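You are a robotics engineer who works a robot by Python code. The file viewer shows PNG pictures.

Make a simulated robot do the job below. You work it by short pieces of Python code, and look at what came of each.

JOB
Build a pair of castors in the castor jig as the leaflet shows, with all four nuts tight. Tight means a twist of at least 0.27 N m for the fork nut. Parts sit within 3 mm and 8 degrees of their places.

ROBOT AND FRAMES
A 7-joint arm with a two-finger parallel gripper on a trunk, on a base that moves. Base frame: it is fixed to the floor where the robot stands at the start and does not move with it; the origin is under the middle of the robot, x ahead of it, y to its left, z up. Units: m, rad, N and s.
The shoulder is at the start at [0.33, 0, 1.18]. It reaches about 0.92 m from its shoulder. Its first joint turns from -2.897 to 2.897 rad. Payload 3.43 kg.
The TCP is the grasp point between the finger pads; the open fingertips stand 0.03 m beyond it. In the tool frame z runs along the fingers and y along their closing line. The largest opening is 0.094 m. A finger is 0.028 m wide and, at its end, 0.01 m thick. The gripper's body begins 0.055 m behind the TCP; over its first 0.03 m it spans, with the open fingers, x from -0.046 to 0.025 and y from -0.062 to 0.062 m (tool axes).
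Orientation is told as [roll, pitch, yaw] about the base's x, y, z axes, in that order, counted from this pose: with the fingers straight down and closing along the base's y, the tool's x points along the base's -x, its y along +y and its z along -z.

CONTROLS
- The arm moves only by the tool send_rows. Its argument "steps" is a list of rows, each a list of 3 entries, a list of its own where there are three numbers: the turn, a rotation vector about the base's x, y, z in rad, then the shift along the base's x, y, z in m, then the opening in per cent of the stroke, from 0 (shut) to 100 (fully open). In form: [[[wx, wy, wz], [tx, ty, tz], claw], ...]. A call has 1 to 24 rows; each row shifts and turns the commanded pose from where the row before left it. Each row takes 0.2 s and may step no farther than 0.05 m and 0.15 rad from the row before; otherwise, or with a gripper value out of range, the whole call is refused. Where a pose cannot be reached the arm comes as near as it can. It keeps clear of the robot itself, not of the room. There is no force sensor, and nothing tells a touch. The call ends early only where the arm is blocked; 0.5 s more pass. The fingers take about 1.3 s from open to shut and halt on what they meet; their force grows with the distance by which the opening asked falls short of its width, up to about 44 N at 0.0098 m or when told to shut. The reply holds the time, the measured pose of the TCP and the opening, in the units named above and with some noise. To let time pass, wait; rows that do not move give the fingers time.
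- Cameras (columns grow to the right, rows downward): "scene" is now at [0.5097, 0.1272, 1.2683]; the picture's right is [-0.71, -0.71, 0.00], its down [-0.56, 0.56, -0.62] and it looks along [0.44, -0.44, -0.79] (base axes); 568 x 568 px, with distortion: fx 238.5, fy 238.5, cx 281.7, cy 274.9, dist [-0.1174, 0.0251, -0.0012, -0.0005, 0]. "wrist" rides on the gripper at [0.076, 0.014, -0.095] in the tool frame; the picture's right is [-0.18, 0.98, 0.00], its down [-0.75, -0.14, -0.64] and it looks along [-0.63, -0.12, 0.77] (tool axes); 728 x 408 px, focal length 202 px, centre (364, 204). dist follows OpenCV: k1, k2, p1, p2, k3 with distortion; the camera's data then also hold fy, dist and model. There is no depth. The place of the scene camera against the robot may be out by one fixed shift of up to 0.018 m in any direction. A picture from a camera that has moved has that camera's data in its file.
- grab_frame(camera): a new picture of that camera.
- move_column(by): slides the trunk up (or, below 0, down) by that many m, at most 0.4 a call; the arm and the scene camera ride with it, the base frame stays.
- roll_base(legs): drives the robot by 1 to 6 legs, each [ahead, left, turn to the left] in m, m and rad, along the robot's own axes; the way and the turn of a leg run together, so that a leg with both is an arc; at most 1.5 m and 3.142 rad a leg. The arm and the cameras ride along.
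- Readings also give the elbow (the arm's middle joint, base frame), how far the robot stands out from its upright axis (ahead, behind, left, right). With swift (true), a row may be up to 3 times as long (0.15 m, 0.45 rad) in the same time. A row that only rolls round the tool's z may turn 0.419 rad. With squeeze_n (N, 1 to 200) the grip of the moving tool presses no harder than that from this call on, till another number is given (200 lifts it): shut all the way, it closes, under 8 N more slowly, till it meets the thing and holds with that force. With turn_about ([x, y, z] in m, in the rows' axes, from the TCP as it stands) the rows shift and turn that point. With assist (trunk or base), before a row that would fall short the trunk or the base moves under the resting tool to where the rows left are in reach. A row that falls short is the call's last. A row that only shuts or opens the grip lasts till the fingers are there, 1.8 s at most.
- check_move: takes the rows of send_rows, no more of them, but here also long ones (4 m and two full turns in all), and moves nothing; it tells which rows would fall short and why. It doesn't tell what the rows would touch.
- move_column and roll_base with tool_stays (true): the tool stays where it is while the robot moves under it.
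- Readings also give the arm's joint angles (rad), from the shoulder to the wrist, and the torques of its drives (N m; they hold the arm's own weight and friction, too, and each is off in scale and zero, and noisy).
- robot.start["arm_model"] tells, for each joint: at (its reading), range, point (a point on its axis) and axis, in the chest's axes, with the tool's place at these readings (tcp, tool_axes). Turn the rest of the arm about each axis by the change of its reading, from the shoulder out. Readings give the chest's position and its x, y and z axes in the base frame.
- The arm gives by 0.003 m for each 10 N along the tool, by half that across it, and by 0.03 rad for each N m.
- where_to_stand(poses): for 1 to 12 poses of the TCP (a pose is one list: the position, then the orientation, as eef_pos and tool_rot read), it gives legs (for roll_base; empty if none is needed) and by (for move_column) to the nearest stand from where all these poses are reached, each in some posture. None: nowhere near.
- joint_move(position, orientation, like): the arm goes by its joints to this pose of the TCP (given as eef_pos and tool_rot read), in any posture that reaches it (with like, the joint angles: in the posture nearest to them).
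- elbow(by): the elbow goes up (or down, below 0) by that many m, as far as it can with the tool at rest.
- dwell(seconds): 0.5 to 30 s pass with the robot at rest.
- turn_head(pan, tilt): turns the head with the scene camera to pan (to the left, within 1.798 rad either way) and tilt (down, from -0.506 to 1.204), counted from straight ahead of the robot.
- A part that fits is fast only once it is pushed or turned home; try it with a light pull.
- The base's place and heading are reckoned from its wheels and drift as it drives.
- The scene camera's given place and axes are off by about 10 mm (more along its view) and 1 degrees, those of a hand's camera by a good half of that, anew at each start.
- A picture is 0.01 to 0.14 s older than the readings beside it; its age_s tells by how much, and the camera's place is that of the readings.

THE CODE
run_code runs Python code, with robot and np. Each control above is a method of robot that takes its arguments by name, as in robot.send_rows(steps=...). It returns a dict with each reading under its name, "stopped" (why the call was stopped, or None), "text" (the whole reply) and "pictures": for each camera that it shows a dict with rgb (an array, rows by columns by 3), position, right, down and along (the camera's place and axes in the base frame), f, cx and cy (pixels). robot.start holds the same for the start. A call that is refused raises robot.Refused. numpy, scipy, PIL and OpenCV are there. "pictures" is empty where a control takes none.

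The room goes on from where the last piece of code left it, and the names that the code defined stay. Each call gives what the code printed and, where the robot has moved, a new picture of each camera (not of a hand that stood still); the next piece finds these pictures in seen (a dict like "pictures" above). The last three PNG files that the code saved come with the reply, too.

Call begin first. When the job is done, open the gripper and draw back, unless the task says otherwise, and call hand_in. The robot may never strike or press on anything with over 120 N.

Request:
begin()

```text
The code runs in /workdir/runs/start0.
t: 0.0
eef_pos: [0.5609, -0.337, 1.1783]
tool_rot: [0.001, 0.0, -0.001]
gripper_width: 0.094
joint angles: [1.859, 1.651, -0.976, 2.147, 1.993, -2.011, 0.408]
joint torques: [0.91, 16.25, 8.75, -1.32, -0.84, -0.36, -0.28]
elbow: [0.2541, -0.3613, 1.2301]
trunk travel left (down, up): [-0.375, 0.235]
robot x, y, heading: [0.0038, 0.0017, -0.002]
stands out: [0.609, 0.45, 0.29, 0.436]
chest position: [0.3298, 0.0004, 1.1805]
chest axes: [[1.0, 0.0, -0.0001], [0.0, 1.0, 0.0001], [0.0001, -0.0001, 1.0]]
head pan, tilt: [-0.787, 0.906]
at 0 s; pictures: scene, wrist
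```

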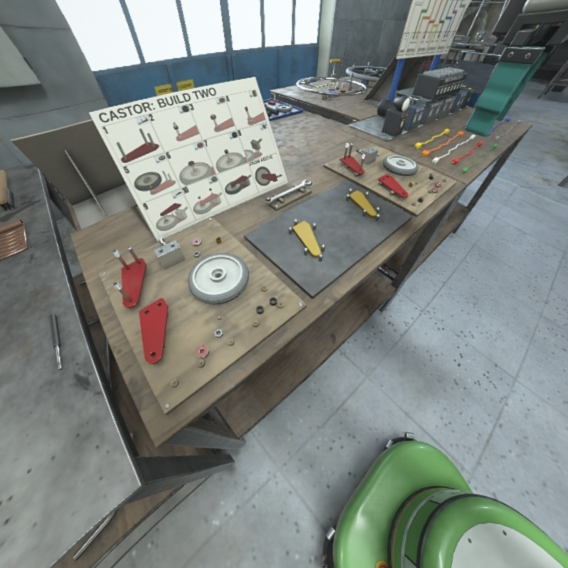

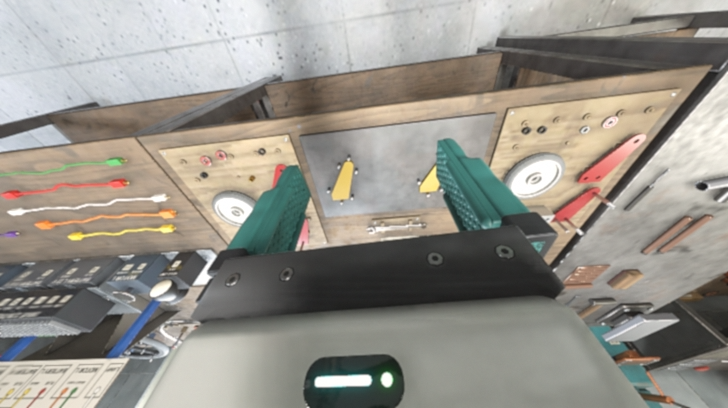

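```python
import json, time
from PIL import Image
print(robot.start.keys())
for k,v in robot.start.items():
    if k=='pictures':
        for c,p in v.items():
            print(c,{kk:(vv if kk!='rgb' else vv.shape) for kk,vv in p.items()})
    elif k!='text': print(k,v)
print([m for m in dir(robot) if not m.startswith('_')])
im=robot.start['pictures']['scene']['rgb']
Image.fromarray(im).crop((80,60,320,260)).resize((1200,1000),Image.LANCZOS).save('a.png')
```

```text
dict_keys(['stopped', 'text', 't', 'eef_pos', 'tool_rot', 'gripper_width', 'joint angles', 'joint torques', 'elbow', 'trunk travel left (down, up)', 'robot x, y, heading', 'stands out', 'chest position', 'chest axes', 'head pan, tilt', 'pictures', 'arm_model'])
stopped None
t 0.0
eef_pos [0.5609, -0.337, 1.1783]
tool_rot [0.001, 0.0, -0.001]
gripper_width 0.094
joint angles [1.859, 1.651, -0.976, 2.147, 1.993, -2.011, 0.408]
joint torques [0.91, 16.25, 8.75, -1.32, -0.84, -0.36, -0.28]
elbow [0.2541, -0.3613, 1.2301]
trunk travel left (down, up) [-0.375, 0.235]
robot x, y, heading [0.0038, 0.0017, -0.002]
stands out [0.609, 0.45, 0.29, 0.436]
chest position [0.3298, 0.0004, 1.1805]
chest axes [[1.0, 0.0, -0.0001], [0.0, 1.0, 0.0001], [0.0001, -0.0001, 1.0]]
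head pan, tilt [-0.787, 0.906]
scene {'position': array([0.5097, 0.1272, 1.2683]), 'right': array([-0.7077, -0.7065,  0.    ]), 'down': array([-0.556,  0.557, -0.617]), 'along': array([ 0.4359, -0.4367, -0.787 ]), 'f': 238.5, 'cx': 281.7, 'cy': 274.9, 'fy': 238.5, 'dist': array([-0.1174,  0.0251, -0.0012, -0.0005,  0.    ]), 'model': 'radial', 'age_s': 0.048, 'rgb': (568, 568, 3)}
wrist {'position': array([ 0.4865, -0.3226,  1.2739]), 'right': array([1.839e-01, 9.830e-01, 9.000e-04]), 'down': array([ 0.7548, -0.1417,  0.6404]), 'along': array([ 0.6296, -0.1172, -0.768 ]), 'f': 202.2, 'cx': 364.0, 'cy': 204.0, 'age_s': 0.027, 'rgb': (408, 728, 3)}
arm_model {'at': [1.85895, 1.65056, -0.97599, 2.14623, 1.99299, -2.0101, 0.40753], 'range': [[-2.86234, 2.86234], [-1.15192, 2.16421], [-2.56563, 2.56563], [0.03491, 2.56563], [-2.86234, 2.86234], [-2.00713, 2.00713], [-3.00197, 3.00197]], 'point': [[-0.0001, 0.0001, 0.1003], [-0.0001, 0.0001, 0.0003], [-0.0317, -0.1063, 0.0091], [-0.0749, -0.3617, 0.0508], [0.0201, -0.358, 0.1095], [0.2316, -0.3371, 0.2047], [0.2316, -0.3371, 0.1347]], 'axis': [[0.0001, -0.0001, -1.0], [-0.9588, 0.2841, -0.0001], [-0.2832, -0.9557, 0.0798], [-0.5186, 0.2226, 0.8255], [0.831, 0.3586, 0.4253], [0.3962, -0.9182, 0.0], [0.0001, 0.0, -1.0]], 'slides': [False, False, False, False, False, False, False], 'tcp': [0.2316, -0.3371, -0.0003], 'tool_axes': [[-1.0, 0.0002, -0.0001], [0.0002, 1.0, 0.0], [0.0001, 0.0, -1.0]]}
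['Refused', 'start']
at 0 s; pictures: a.png
```

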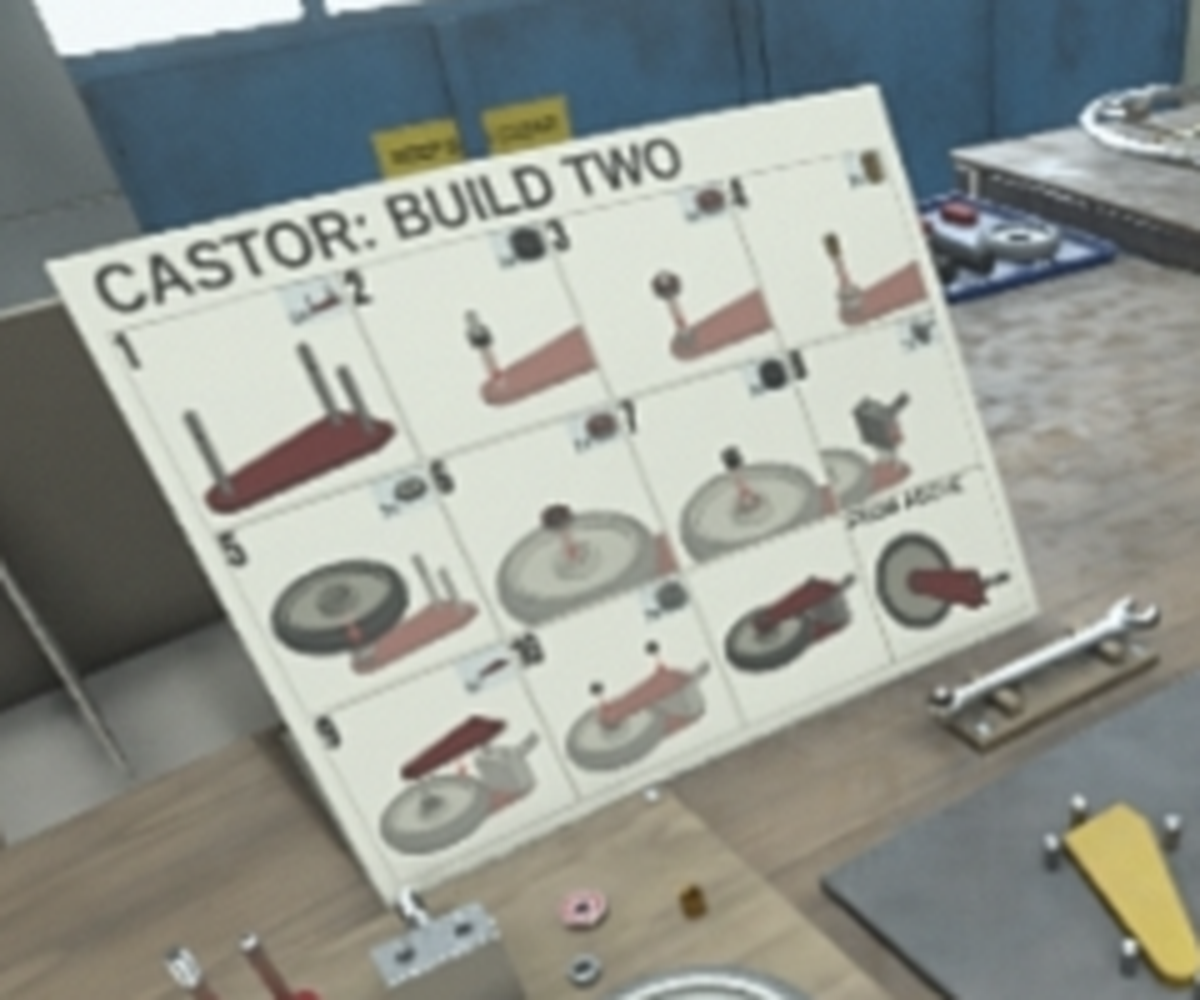

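```python
import cv2
from scipy.spatial.transform import Rotation as Rot
np.set_printoptions(precision=4,suppress=True,linewidth=150)
def ray(p,u,v):
    if 'dist' in p and p.get('dist') is not None:
        K=np.array([[p['f'],0,p['cx']],[0,p.get('fy',p['f']),p['cy']],[0,0,1.]])
        xy=cv2.undistortPointsIter(np.array([[[u,v]]],float),K,np.array(p['dist'],float),None,None,(3,100,1e-9))[0,0]
    else:
        xy=np.array([(u-p['cx'])/p['f'],(v-p['cy'])/p['f']])
    d=xy[0]*np.array(p['right'])+xy[1]*np.array(p['down'])+np.array(p['along'])
    return np.array(p['position']),d/np.linalg.norm(d)
def onz(p,u,v,z):
    o,d=ray(p,u,v); return o+d*(z-o[2])/d[2]
def proj(p,X):
    X=np.atleast_2d(np.array(X,float))-np.array(p['position'])
    c=np.stack([X@p['right'],X@p['down'],X@p['along']],1)
    if 'dist' in p and p.get('dist') is not None:
        K=np.array([[p['f'],0,p['cx']],[0,p.get('fy',p['f']),p['cy']],[0,0,1.]])
        return cv2.projectPoints(c,np.zeros(3),np.zeros(3),K,np.array(p['dist'],float))[0][:,0]
    return np.stack([p['cx']+p['f']*c[:,0]/c[:,2],p['cy']+p['f']*c[:,1]/c[:,2]],1)
def tri(obs):
    A=np.zeros((3,3));b=np.zeros(3);rs=[]
    for p,u,v in obs:
        o,d=ray(p,u,v);M=np.eye(3)-np.outer(d,d);A+=M;b+=M@o;rs.append((o,M))
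    X=np.linalg.solve(A,b)
    return X,[round(float(np.linalg.norm(M@(X-o))),4) for o,M in rs]
def crop(p,box,s,name):
    im=p['rgb'] if isinstance(p,dict) else p
    Image.fromarray(im).crop(box).resize((int((box[2]-box[0])*s),int((box[3]-box[1])*s)),Image.BICUBIC).save(name)
S0=robot.start['pictures']['scene'];W0=robot.start['pictures']['wrist']
for n,a,b in [('jigL',(308,238),(431,180)),('jigR',(364,203),(344,181)),('wheelL',(218,274),(535,177)),('wheelR',(400,163),(234,209)),('corner',(156,446),(711,66)),('mat',(312,297),(496,114)),('mat2',(412,216),(301,136))]:
    print(n,tri([(S0,*a),(W0,*b)]))
crop(S0,(80,200,320,430),5,'a.png')
crop(S0,(240,120,480,310),5,'b.png')
```

```text
jigL (array([ 0.7661, -0.2165,  0.8754]), [0.0034, 0.0034])
jigR (array([ 0.7312, -0.4137,  0.8902]), [0.0042, 0.0042])
wheelL (array([0.802 , 0.0094, 0.8921]), [0.0071, 0.0071])
wheelR (array([ 0.7658, -0.7097,  0.8915]), [0.0082, 0.0082])
corner (array([0.6396, 0.2617, 0.8526]), [0.0025, 0.0025])
mat (array([ 0.647 , -0.0967,  0.8697]), [0.0015, 0.0015])
mat2 (array([ 0.6145, -0.4715,  0.885 ]), [0.002, 0.002])
at 0 s; pictures: a.png, b.png
```

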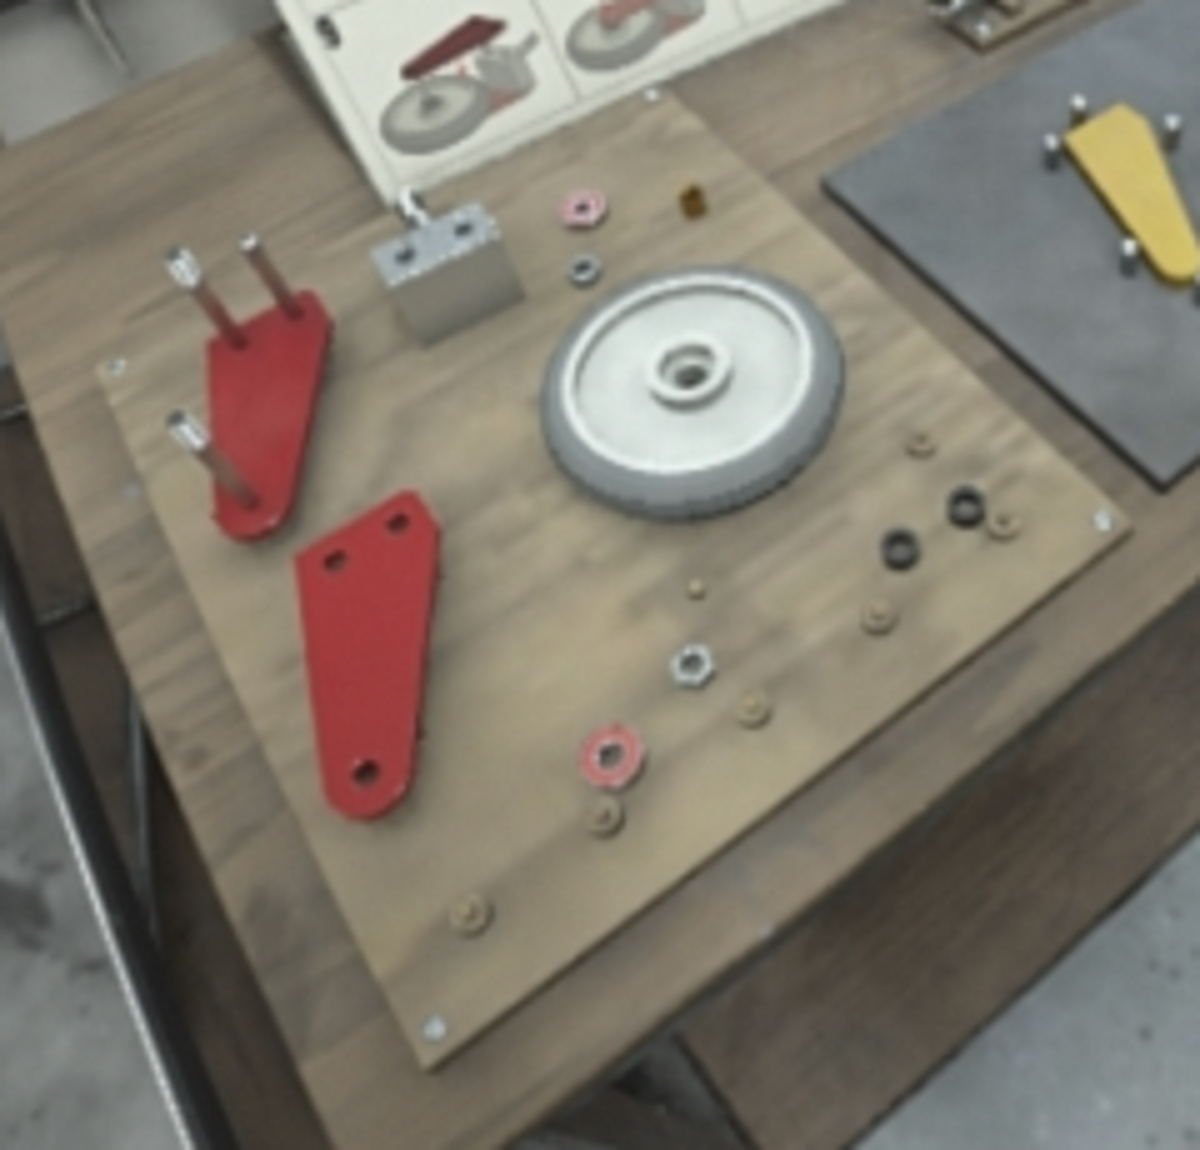

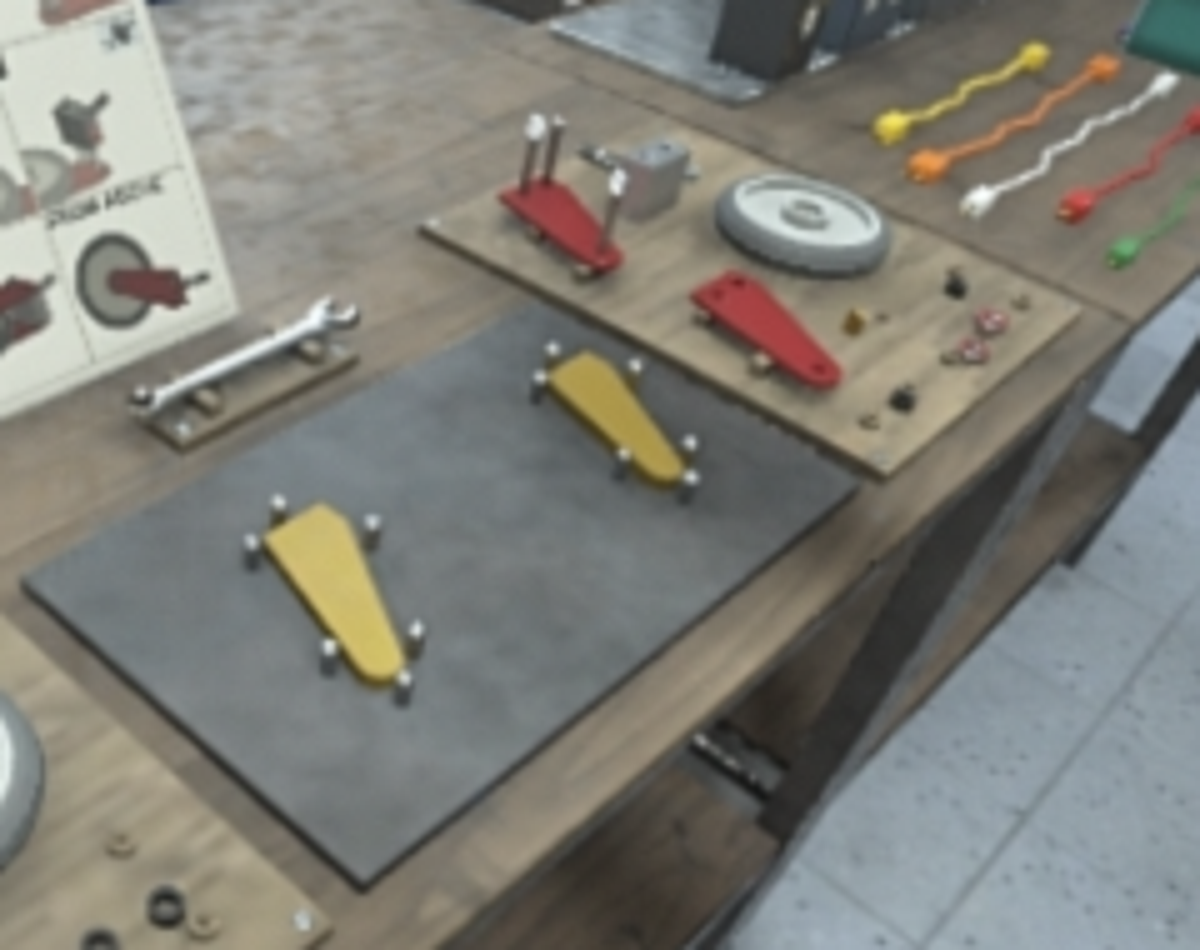

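```python
R0=np.diag([-1.,1,-1])
def rpy2R(r): return Rot.from_euler('xyz',r).as_matrix()@R0
def R2rpy(R): return Rot.from_matrix(R@R0.T).as_euler('xyz')
for n,a in [('leafBL',(160,243)),('leafBR',(288,183)),('span',(289,195)),('trayL1',(166,414)),('trayL2',(306,306)),('trayL3',(213,217)),('trayL4',(100,273)),('trayR1',(417,215)),('trayR2',(456,182)),('trayR3',(324,165)),('mat',(312,297)),('mat',(412,217)),('mat',(244,237))]:
    print(n,onz(S0,*a,0.87))
try:
    print(robot.check_move(steps=[[[0,0,0],[0.15,0.15,0],100]])['text'])
except Exception as e: print(e)
r=robot.turn_head(pan=0,tilt=0.5)
print(r['text'])
```

```text
leafBL [1.012  0.0471 0.87  ]
leafBR [ 0.9732 -0.365   0.87  ]
span [ 0.925  -0.3192  0.87  ]
trayL1 [0.6643 0.2221 0.87  ]
trayL2 [ 0.6431 -0.0729  0.87  ]
trayL3 [ 0.999  -0.1032  0.87  ]
trayL4 [1.0277 0.196  0.87  ]
trayR1 [ 0.6125 -0.5118  0.87  ]
trayR2 [ 0.592 -0.804  0.87 ]
trayR3 [ 0.9685 -0.5405  0.87  ]
mat [ 0.6484 -0.0968  0.87  ]
mat [ 0.6188 -0.4918  0.87  ]
mat [ 0.8783 -0.112   0.87  ]
every row is in reach
t: 1.5
eef_pos: [0.5609, -0.337, 1.1784]
tool_rot: [0.001, 0.0, -0.001]
gripper_width: 0.094
joint angles: [1.859, 1.651, -0.976, 2.147, 1.993, -2.011, 0.408]
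joint torques: [1.61, 16.04, 8.83, -1.11, -0.78, -0.37, -0.26]
elbow: [0.2541, -0.3613, 1.2301]
trunk travel left (down, up): [-0.375, 0.235]
robot x, y, heading: [0.0038, 0.0017, -0.002]
stands out: [0.609, 0.45, 0.29, 0.436]
chest position: [0.3298, 0.0004, 1.1805]
chest axes: [[1.0, 0.0, -0.0001], [0.0, 1.0, 0.0001], [0.0001, -0.0001, 1.0]]
head pan, tilt: [-0.002, 0.499]
at 2 s; pictures: scene, wrist
```

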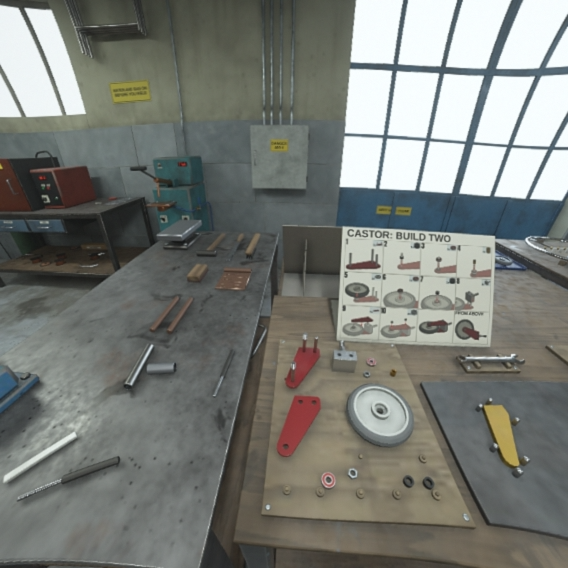

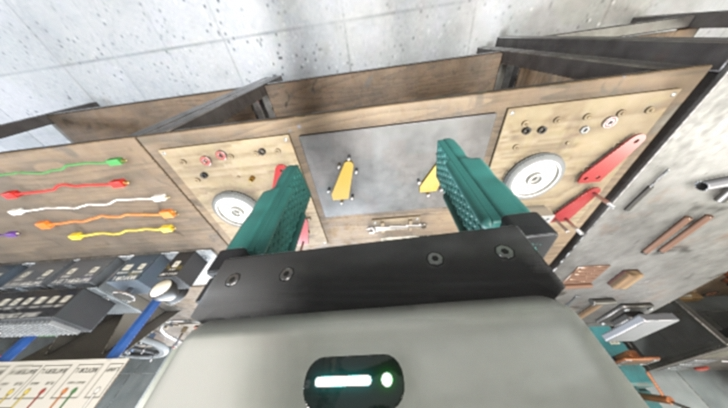

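```python
S1=seen['scene']
BL=onz(S1,337,340,0.87);BR=onz(S1,491,347,0.87);print(BL,BR)
e=(BR-BL)/np.linalg.norm(BR-BL)
def onplane(p,u,v,P,n):
    o,d=ray(p,u,v); return o+d*((P-o)@n)/(d@n)
print(onplane(S1,495,235,BR,e), onplane(S0,255,78,BR,e))
r=robot.turn_head(pan=-0.3,tilt=1.2)
print(onz(S0,400,437,0.15),onz(S0,330,540,0.15))
```

```text
[1.0184 0.0497 0.87  ] [ 0.9711 -0.3624  0.87  ]
[ 1.1227 -0.3798  1.1278] [ 1.1169 -0.3791  1.1275]
[ 0.186  -0.2371  0.15  ] [0.1967 0.206  0.15  ]
at 3 s; pictures: scene, wrist
```

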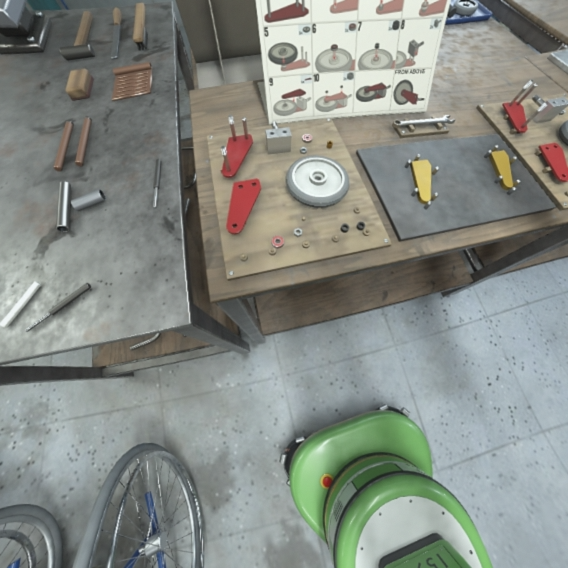

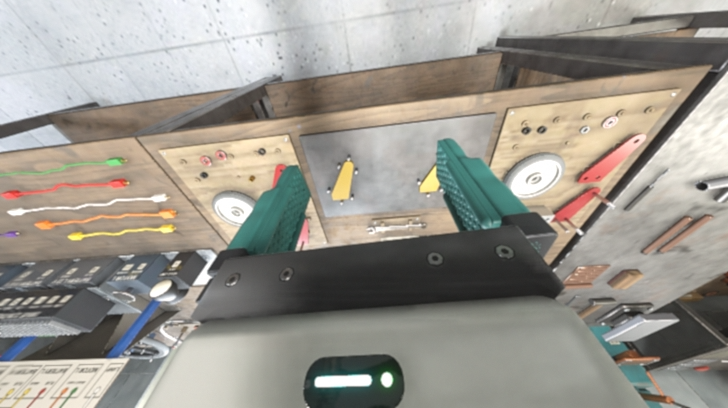

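```python
ST={'r':r,'claw':100}
def upd(r):
    ST['r']=r; return r
def pose(r=None):
    r=r or ST['r']; return np.array(r['eef_pos'],float),rpy2R(r['tool_rot'])
r=upd(robot.roll_base(legs=[[0.10,-0.08,0]]))
print(r['text'])
r=upd(robot.move_column(by=0.06))
print(r['text'])
r=upd(robot.turn_head(pan=-0.2,tilt=0.8))
print(r.keys())
```

```text
t: 4.5
eef_pos: [0.6596, -0.4188, 1.1785]
tool_rot: [0.001, 0.0, -0.001]
gripper_width: 0.094
joint angles: [1.859, 1.651, -0.976, 2.147, 1.993, -2.011, 0.408]
joint torques: [2.23, 15.76, 9.28, -0.59, -0.84, -0.29, -0.3]
elbow: [0.352, -0.4433, 1.2297]
trunk travel left (down, up): [-0.375, 0.235]
robot x, y, heading: [0.0987, -0.0827, 0.002]
stands out: [0.609, 0.45, 0.347, 0.436]
chest position: [0.4272, -0.082, 1.1803]
chest axes: [[1.0, 0.0006, -0.0002], [-0.0006, 1.0, 0.0002], [0.0002, -0.0002, 1.0]]
head pan, tilt: [-0.3, 1.201]
t: 5.9
eef_pos: [0.6591, -0.4189, 1.2389]
tool_rot: [0.001, 0.0, -0.001]
gripper_width: 0.094
joint angles: [1.859, 1.644, -0.979, 2.149, 1.986, -2.011, 0.408]
joint torques: [0.87, 16.33, 9.0, -1.27, -0.67, -0.41, -0.24]
elbow: [0.3494, -0.4458, 1.2896]
trunk travel left (down, up): [-0.435, 0.175]
robot x, y, heading: [0.0982, -0.0822, 0.002]
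stands out: [0.609, 0.45, 0.347, 0.436]
chest position: [0.4273, -0.0815, 1.2409]
chest axes: [[1.0, 0.0005, -0.0001], [-0.0005, 1.0, 0.0001], [0.0001, -0.0001, 1.0]]
head pan, tilt: [-0.3, 1.201]
dict_keys(['stopped', 'text', 't', 'eef_pos', 'tool_rot', 'gripper_width', 'joint angles', 'joint torques', 'elbow', 'trunk travel left (down, up)', 'robot x, y, heading', 'stands out', 'chest position', 'chest axes', 'head pan, tilt', 'pictures'])
at 7 s; pictures: scene, wrist
```

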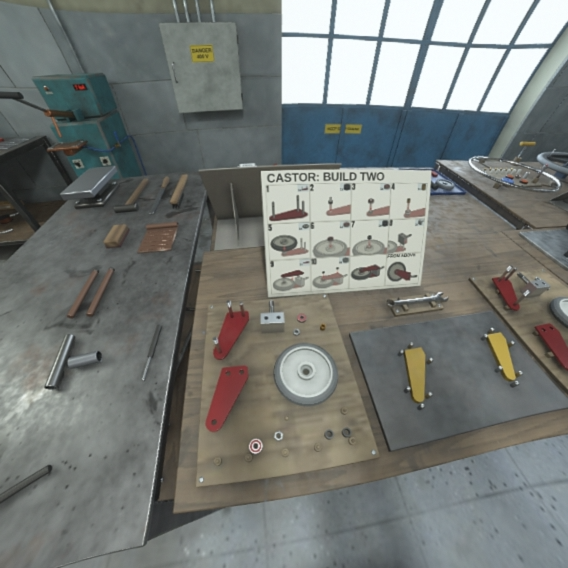

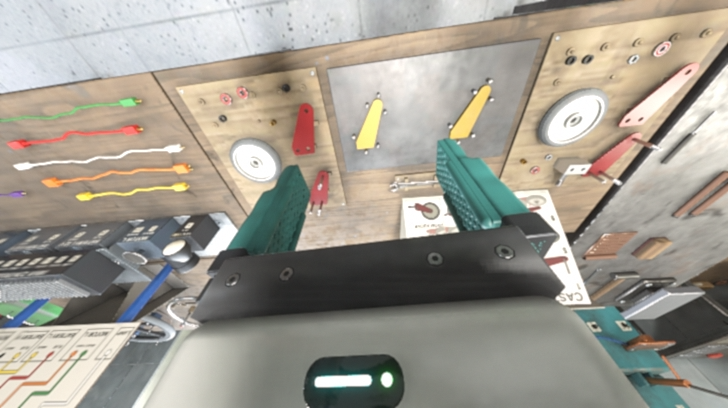

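```python
def rows_to(p0,Ra,p1,Rb,claw,step=0.04,rstep=0.13,ease=True):
    d=np.array(p1)-p0; w=Rot.from_matrix(Rb@Ra.T).as_rotvec()
    n=max(1,int(np.ceil(max(np.linalg.norm(d)/step,np.linalg.norm(w)/rstep))))
    return [[(w/n).tolist(),(d/n).tolist(),claw] for i in range(n)]
CMD={'p':None,'R':None}
def sync():
    CMD['p'],CMD['R']=pose()
sync()
def send(rows,**kw):
    r=None
    for i in range(0,len(rows),24):
        ch=rows[i:i+24]
        r=upd(robot.send_rows(steps=ch,**kw))
        for w,t,c in ch:
            CMD['p']=CMD['p']+np.array(t);CMD['R']=Rot.from_rotvec(w).as_matrix()@CMD['R'];ST['claw']=c
        if r['stopped']:
            print('STOPPED',r['stopped']);sync();break
    return r
def chk(p1,Rb,p0=None,Ra=None):
    rows=rows_to(CMD['p'],CMD['R'],p1,Rb,ST['claw'],step=0.1,rstep=0.3)
    return robot.check_move(steps=rows)['text']
def go(p1,Rb=None,claw=None,step=0.04,rstep=0.13,check=True,quiet=False,**kw):
    Rb=CMD['R'] if Rb is None else Rb
    claw=ST['claw'] if claw is None else claw
    p1=np.array(p1,float)
    if check:
        t=chk(p1,Rb)
        if 'every row is in reach' not in t:
            raise Exception('not in reach: '+t)
    r=send(rows_to(CMD['p'],CMD['R'],p1,Rb,claw,step,rstep),**kw)
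    if not quiet: stat()
    return r
def stat():
    r=ST['r'];p,R=pose()
    print('t',r['t'],'p',p,'err mm',np.round((p-CMD['p'])*1e3,1),'rpy',r['tool_rot'],'rerr',np.round(Rot.from_matrix(R@CMD['R'].T).as_rotvec(),3),'w',r['gripper_width'],'q',r['joint angles'])
def Rd(yaw=0,pitch=0,roll=0): return rpy2R(np.radians([roll,pitch,yaw]))
SH={}
def shot(name,cam='wrist'):
    r=robot.grab_frame(camera=cam);p=r['pictures'][cam]
    if 'eef_pos' in r: upd(r)
    p['tcp'],p['R']=pose();p['w']=ST['r']['gripper_width'];p['cp']=CMD['p'].copy();p['cR']=CMD['R'].copy()
    SH[name]=p;return p
CAM=np.array([0.076,0.014,-0.095])
Rl=Rd(-6.5,-47)
LC=np.array([1.068,-0.165,1.0]);LN=np.array([-0.86,0.098,0.5])
tp=LC+0.25*LN-Rl@CAM;print(tp)
print(chk(tp,Rl))
go(tp,Rl)
r=robot.grab_frame(camera='wrist');print(r.keys())
```

```text
[ 0.9719 -0.1681  1.1158]
every row is in reach
t 10.4 p [ 0.972  -0.169   1.1164] err mm [ 0.1 -0.9  0.6] rpy [-0.008, -0.819, -0.106] rerr [-0.005  0.002  0.002] w 0.094 q [1.176, 1.464, -1.609, 2.288, 0.681, -1.351, 1.297]
dict_keys(['stopped', 'text', 'taken', 'pictures'])
at 10 s; pictures: scene, wrist
```

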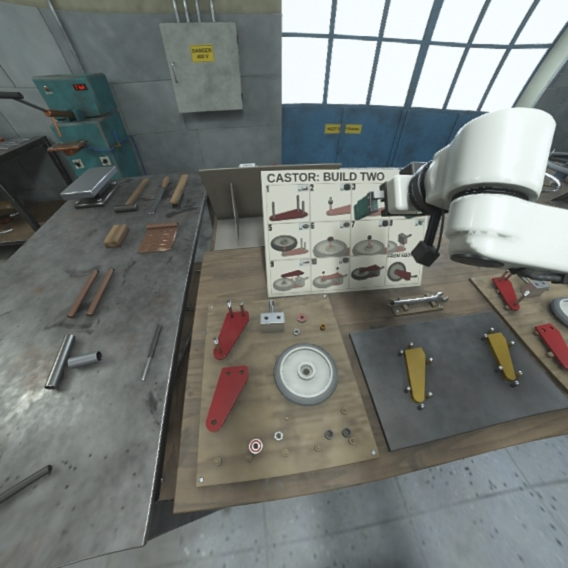

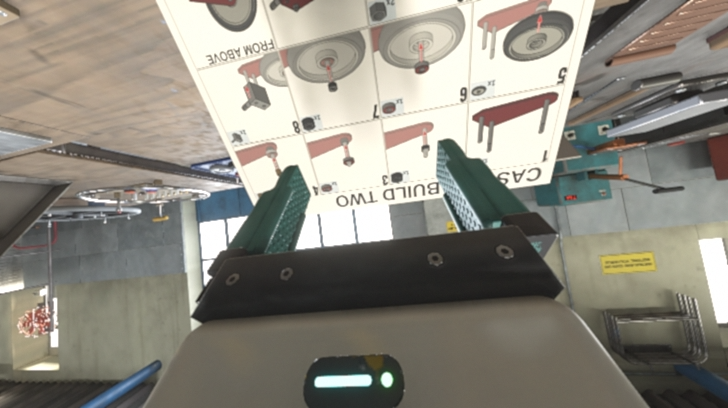

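```python
W=seen['wrist'];S=seen['scene']
X,e=tri([(S,261,171),(W,551,183)]);print(X,e,(X-LC)@LN)
X,e=tri([(S,391,254),(W,270,41)]);print(X,e,(X-LC)@LN)
LU=np.array([-0.113,-0.9936,0]);LV=np.cross(LN,LU)*-1;print(LV)
def rect(p,O,U,V,w,h,s):
    # picture of the plane about O; U right, V down; s px per m
    xs=(np.arange(int(w*s))/s-w/2);ys=(np.arange(int(h*s))/s-h/2)
    G=np.array(O)+xs[None,:,None]*np.array(U)+ys[:,None,None]*np.array(V)
    uv=proj(p,G.reshape(-1,3)).reshape(len(ys),len(xs),2).astype(np.float32)
    return cv2.remap(p['rgb'],uv[...,0],uv[...,1],cv2.INTER_CUBIC)
def save(im,n): Image.fromarray(im).save(n)
save(rect(W,LC,LU,LV,0.46,0.34,3000),'a.png')
```

```text
[1.1708 0.0357 1.1208] [0.0073, 0.0073] -0.008322158621595743
[ 0.9589 -0.2094  1.016 ] [0.0038, 0.0038] 0.09750938096297611
[-0.4968  0.0565 -0.8656]
at 10 s; pictures: a.png
```

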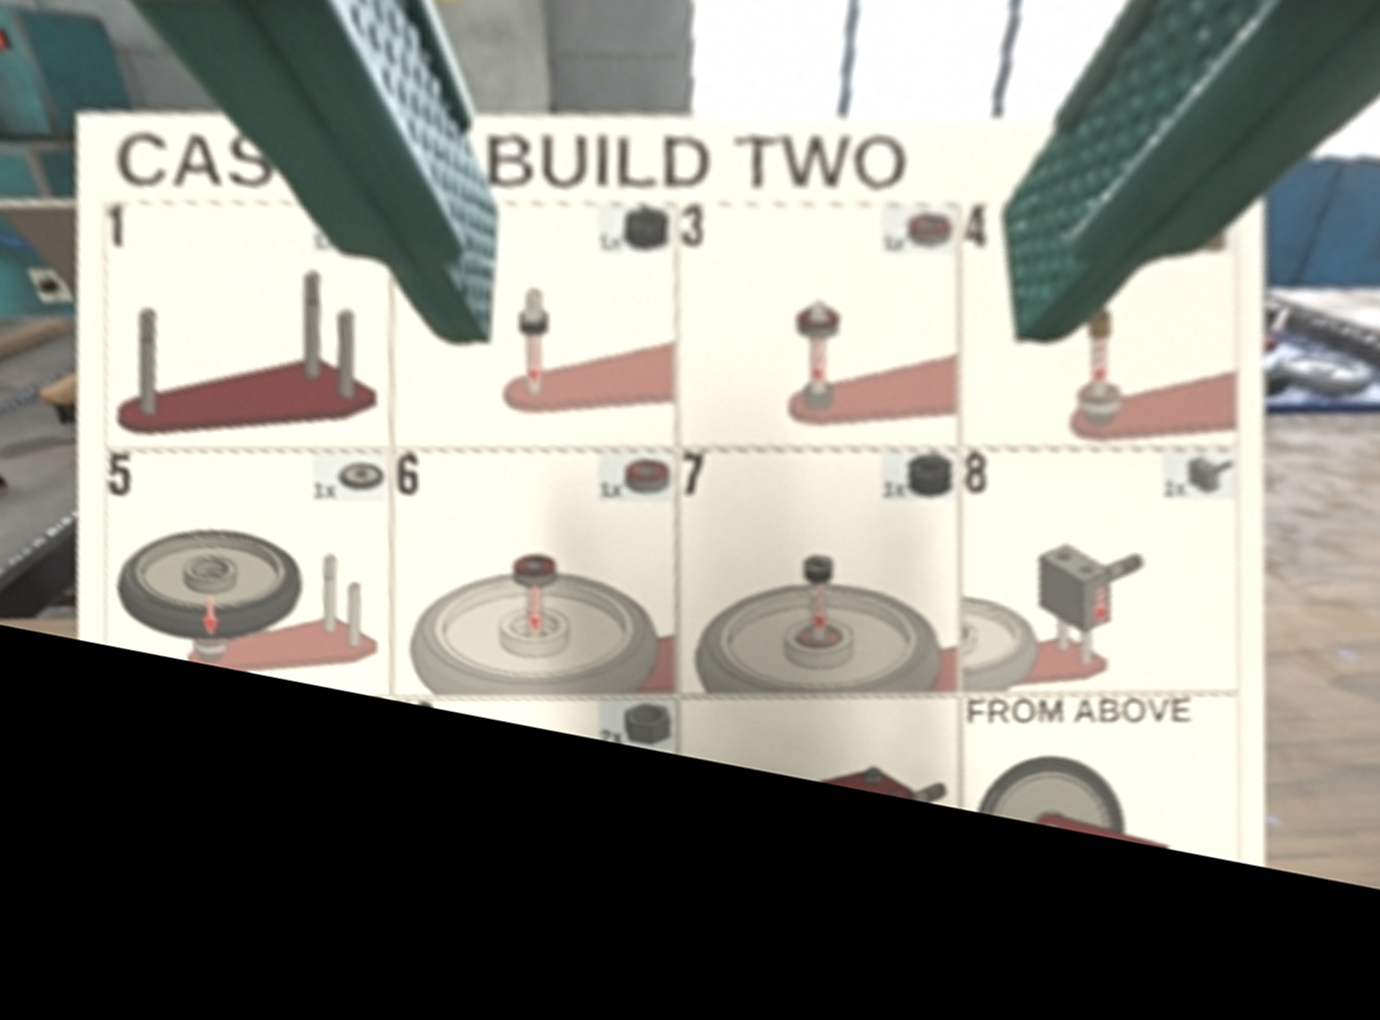

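```python
Rl2=Rd(-6.5,-38)
ims=[]
for i,(u,v) in enumerate([(0.08,0.075),(-0.11,0.075)]):
    tp=LC+u*LU+v*LV+0.20*LN-Rl2@CAM
    print(tp,(tp+0.03*Rl2[:,2]-LC)@LN)
    go(tp,Rl2);p=shot('leaf%d'%i)
    save(rect(p,LC+u*LU+0.07*LV,LU,LV,0.26,0.18,5000),'ab'[i]+'.png')
```

```text
[ 0.9657 -0.248   1.007 ] 0.055519986559832826
t 12.3 p [ 0.9677 -0.2479  1.0083] err mm [2.  0.1 1.3] rpy [-0.001, -0.662, -0.11] rerr [-0.001  0.001  0.003] w 0.094 q [1.311, 1.37, -1.761, 2.135, 0.721, -1.169, 1.094]
[ 0.9872 -0.0592  1.007 ] 0.05555661855983292
t 13.7 p [ 0.9877 -0.0575  1.0086] err mm [0.5 1.7 1.6] rpy [-0.004, -0.66, -0.113] rerr [-0.003  0.004 -0.002] w 0.094 q [0.876, 1.332, -1.744, 2.136, 0.623, -1.456, 1.44]
at 14 s; pictures: scene, wrist, a.png, b.png
```

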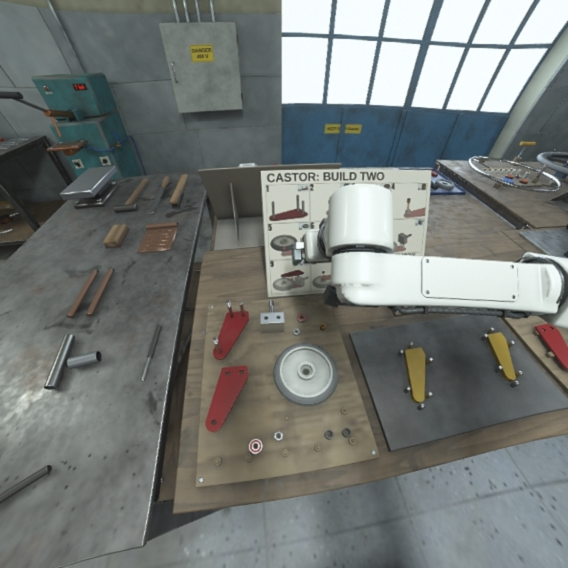

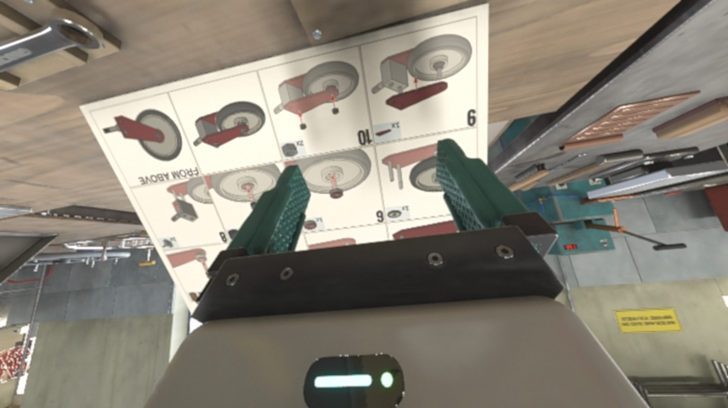

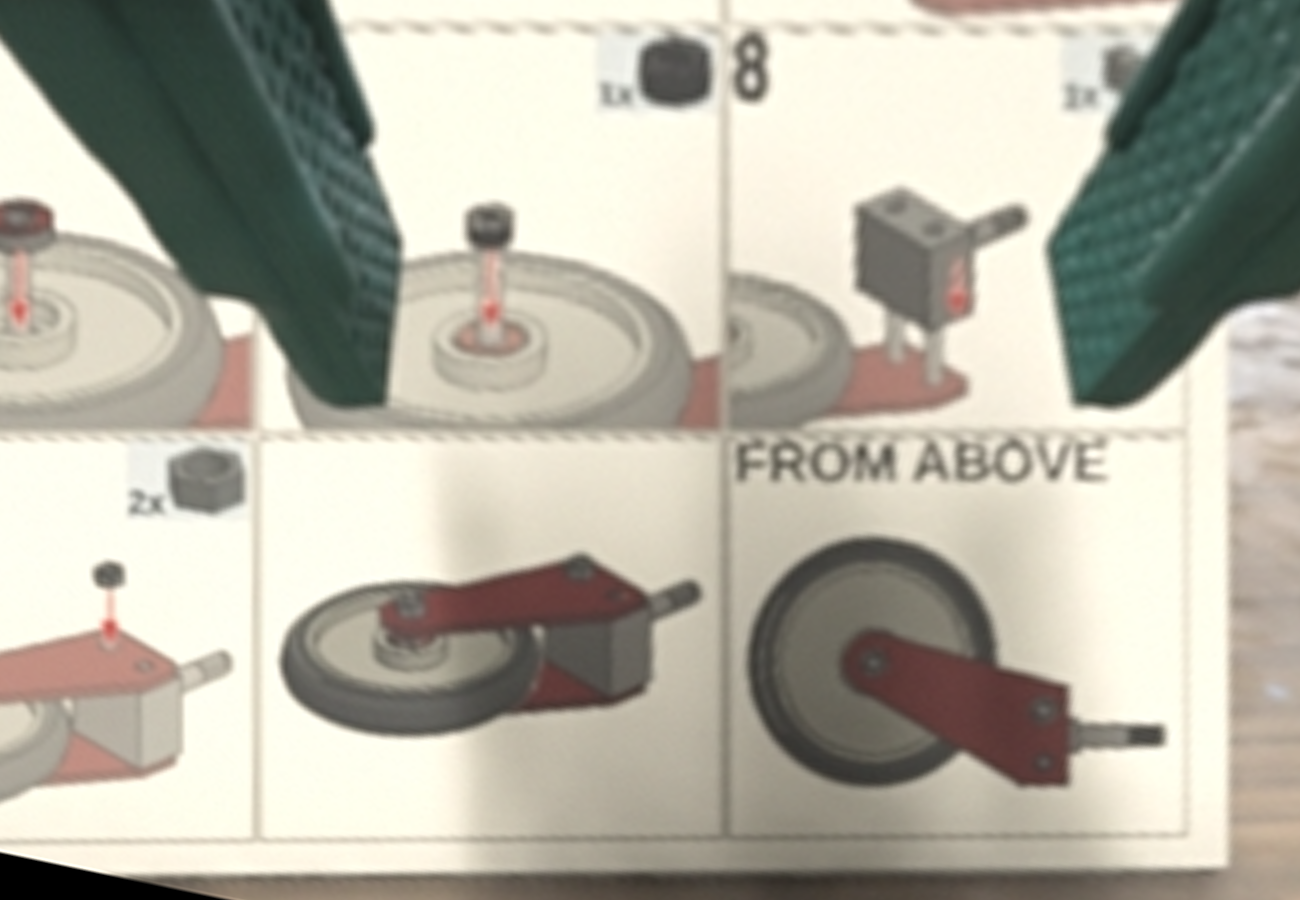

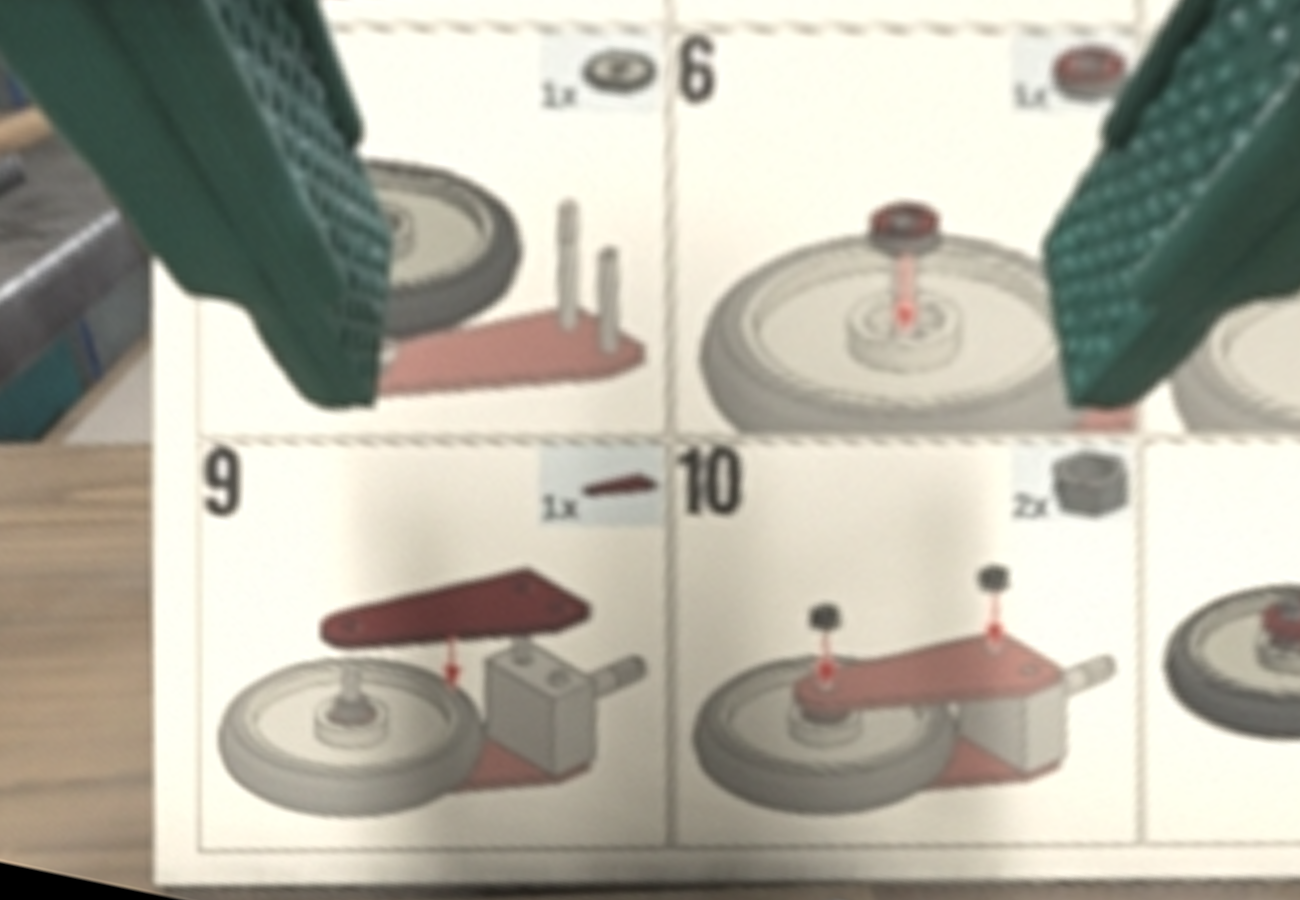

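```python
for i,(u,v) in enumerate([(-0.11,-0.075),(0.09,-0.075)]):
    tp=LC+u*LU+v*LV+0.20*LN-Rl2@CAM
    go(tp,Rl2);p=shot('leaf%d'%(i+2))
    save(rect(p,LC+u*LU-0.07*LV,LU,LV,0.26,0.15,5000),'ab'[i]+'.png')
go([0.82,-0.15,1.12],Rd(0,-10))
```

```text
t 15.5 p [ 1.0596 -0.0666  1.1359] err mm [-2.1  1.1 -0.9] rpy [-0.002, -0.662, -0.111] rerr [-0.001  0.001  0.001] w 0.094 q [0.764, 1.527, -1.482, 1.911, 0.932, -1.461, 1.258]
t 18.0 p [ 1.0398 -0.2642  1.1375] err mm [0.7 2.2 0.7] rpy [-0.002, -0.662, -0.111] rerr [-0.001  0.001  0.001] w 0.094 q [1.138, 1.484, -1.436, 1.902, 1.023, -1.299, 0.899]
t 19.8 p [ 0.8198 -0.1506  1.1193] err mm [-0.2 -0.6 -0.7] rpy [0.0, -0.181, 0.003] rerr [ 0.    -0.006  0.003] w 0.094 q [1.241, 1.564, -1.328, 2.461, 1.587, -1.667, 1.211]
at 20 s; pictures: scene, wrist, a.png, b.png
```

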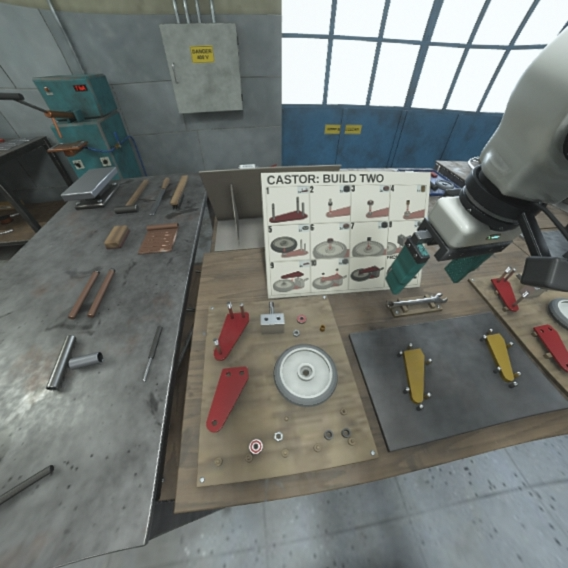

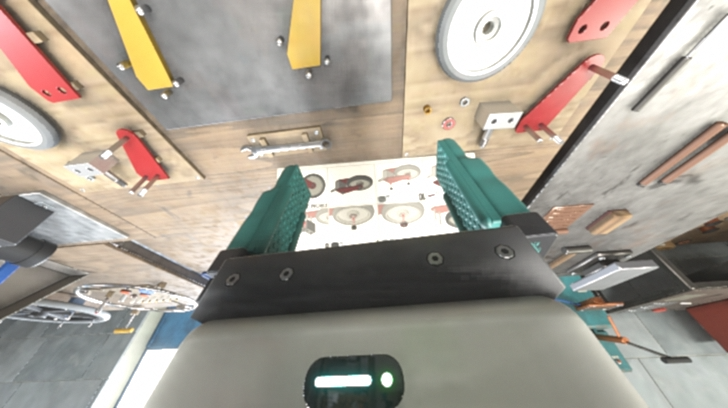

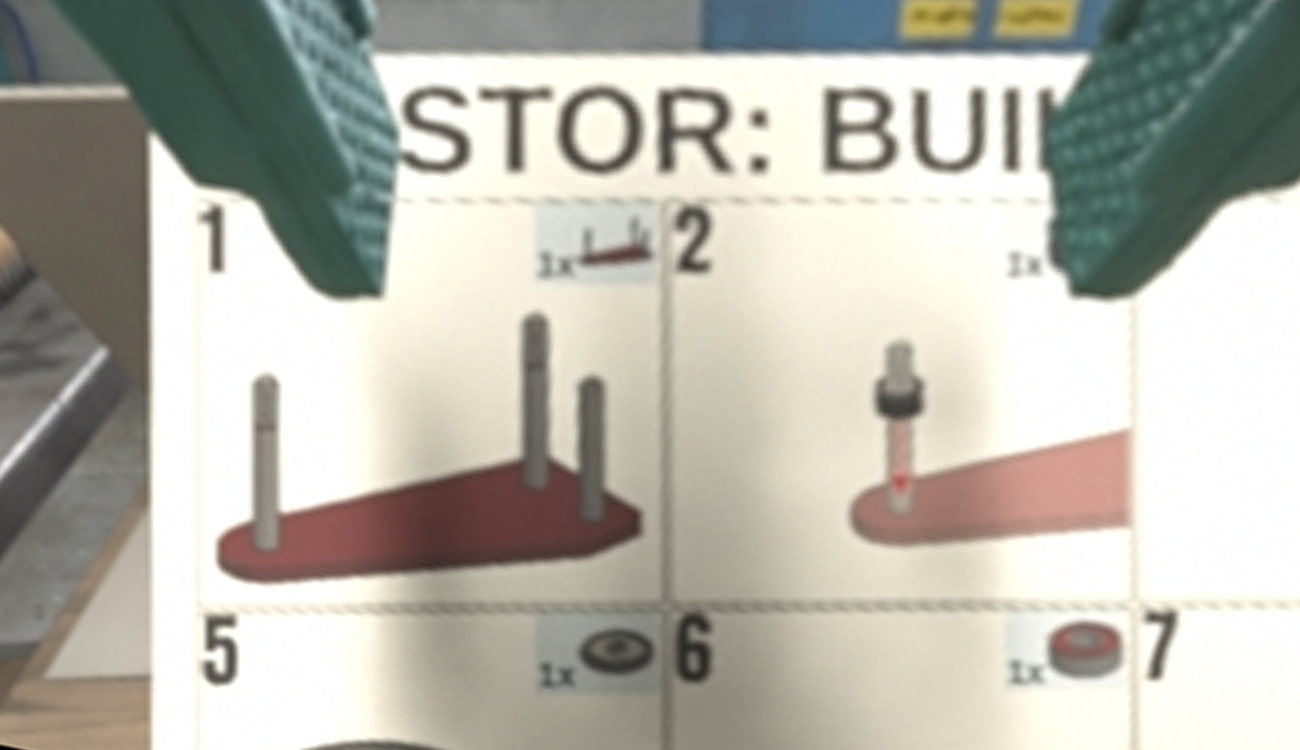

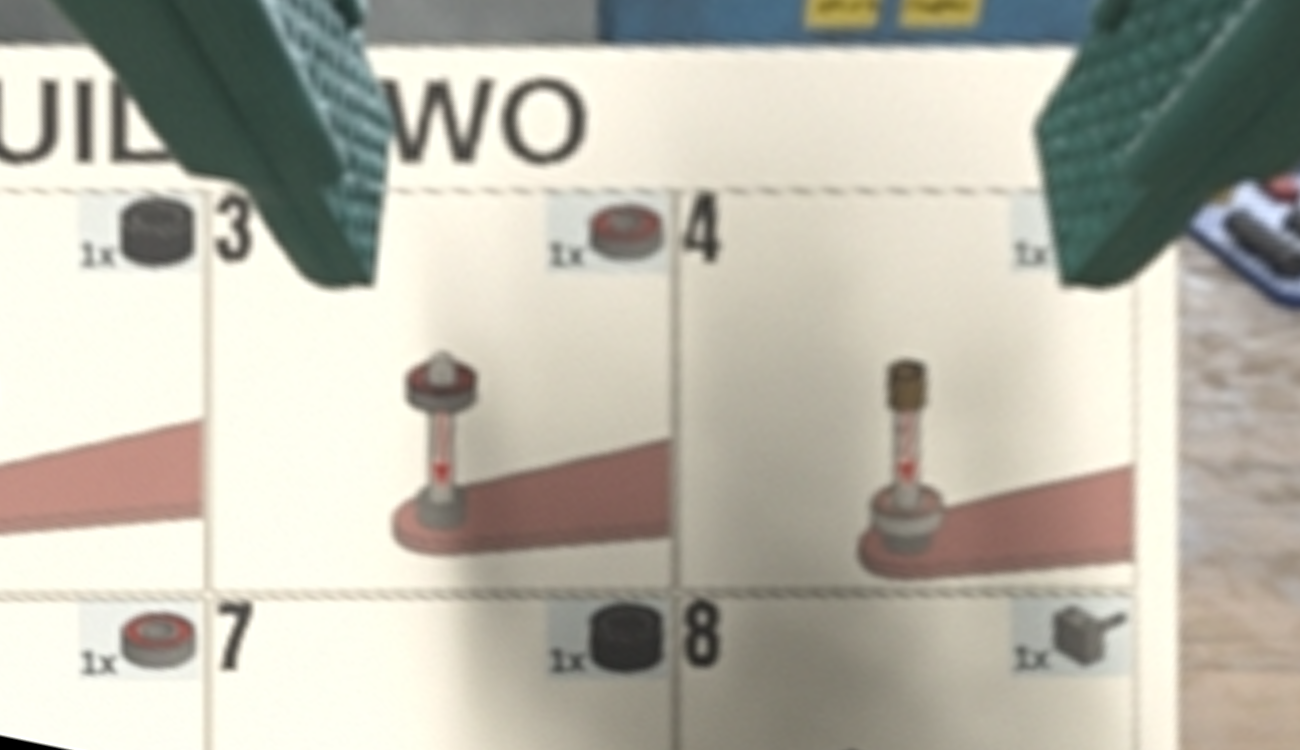

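```python
for i in range(8):
    r=upd(robot.dwell(seconds=0.5));p=robot.grab_frame(camera='wrist')['pictures']['wrist']
    P,R=pose()
    print(r['eef_pos'],r['tool_rot'],p['position'],p['right'],p['along'],r['joint torques'])
print(CMD['p'],R2rpy(CMD['R']))
```

```text
[0.8204, -0.1491, 1.1198] [0.003, -0.177, 0.002] [ 0.7278 -0.1362  1.2012] [0.178  0.9835 0.0335] [ 0.7555 -0.1148 -0.645 ] [1.49, 14.85, 8.86, -0.17, -1.03, -0.28, -0.24]
[0.8204, -0.1491, 1.1198] [0.003, -0.177, 0.002] [ 0.7278 -0.1362  1.2011] [0.1779 0.9835 0.0334] [ 0.7555 -0.1148 -0.645 ] [1.43, 14.44, 9.81, 0.14, -1.12, -0.29, -0.26]
[0.8204, -0.1491, 1.1198] [0.003, -0.177, 0.002] [ 0.7278 -0.1362  1.2011] [0.1779 0.9835 0.0334] [ 0.7555 -0.1148 -0.645 ] [1.33, 14.46, 9.47, -0.4, -1.08, -0.18, -0.25]
[0.8204, -0.1491, 1.1198] [0.003, -0.177, 0.002] [ 0.7278 -0.1362  1.2011] [0.1779 0.9835 0.0335] [ 0.7555 -0.1147 -0.645 ] [1.61, 14.69, 9.37, 0.14, -1.06, -0.24, -0.28]
[0.8204, -0.1491, 1.1198] [0.003, -0.177, 0.002] [ 0.7278 -0.1362  1.2011] [0.1779 0.9835 0.0335] [ 0.7555 -0.1147 -0.645 ] [1.4, 13.98, 9.68, -0.51, -1.18, -0.27, -0.32]
[0.8204, -0.1491, 1.1198] [0.003, -0.177, 0.002] [ 0.7278 -0.1362  1.2011] [0.1779 0.9835 0.0334] [ 0.7555 -0.1147 -0.645 ] [1.76, 14.51, 8.94, -0.47, -0.98, -0.25, -0.25]
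[0.8204, -0.1491, 1.1198] [0.003, -0.177, 0.002] [ 0.7278 -0.1362  1.2011] [0.1779 0.9835 0.0335] [ 0.7555 -0.1147 -0.645 ] [1.45, 14.23, 8.99, -0.46, -1.11, -0.3, -0.19]
[0.8204, -0.1491, 1.1198] [0.003, -0.177, 0.002] [ 0.7278 -0.1362  1.2011] [0.1779 0.9835 0.0335] [ 0.7555 -0.1147 -0.645 ] [1.22, 14.19, 9.26, 0.19, -1.04, -0.23, -0.27]
[ 0.82 -0.15  1.12] [ 0.     -0.1745 -0.    ]
at 24 s; pictures: scene, wrist
```

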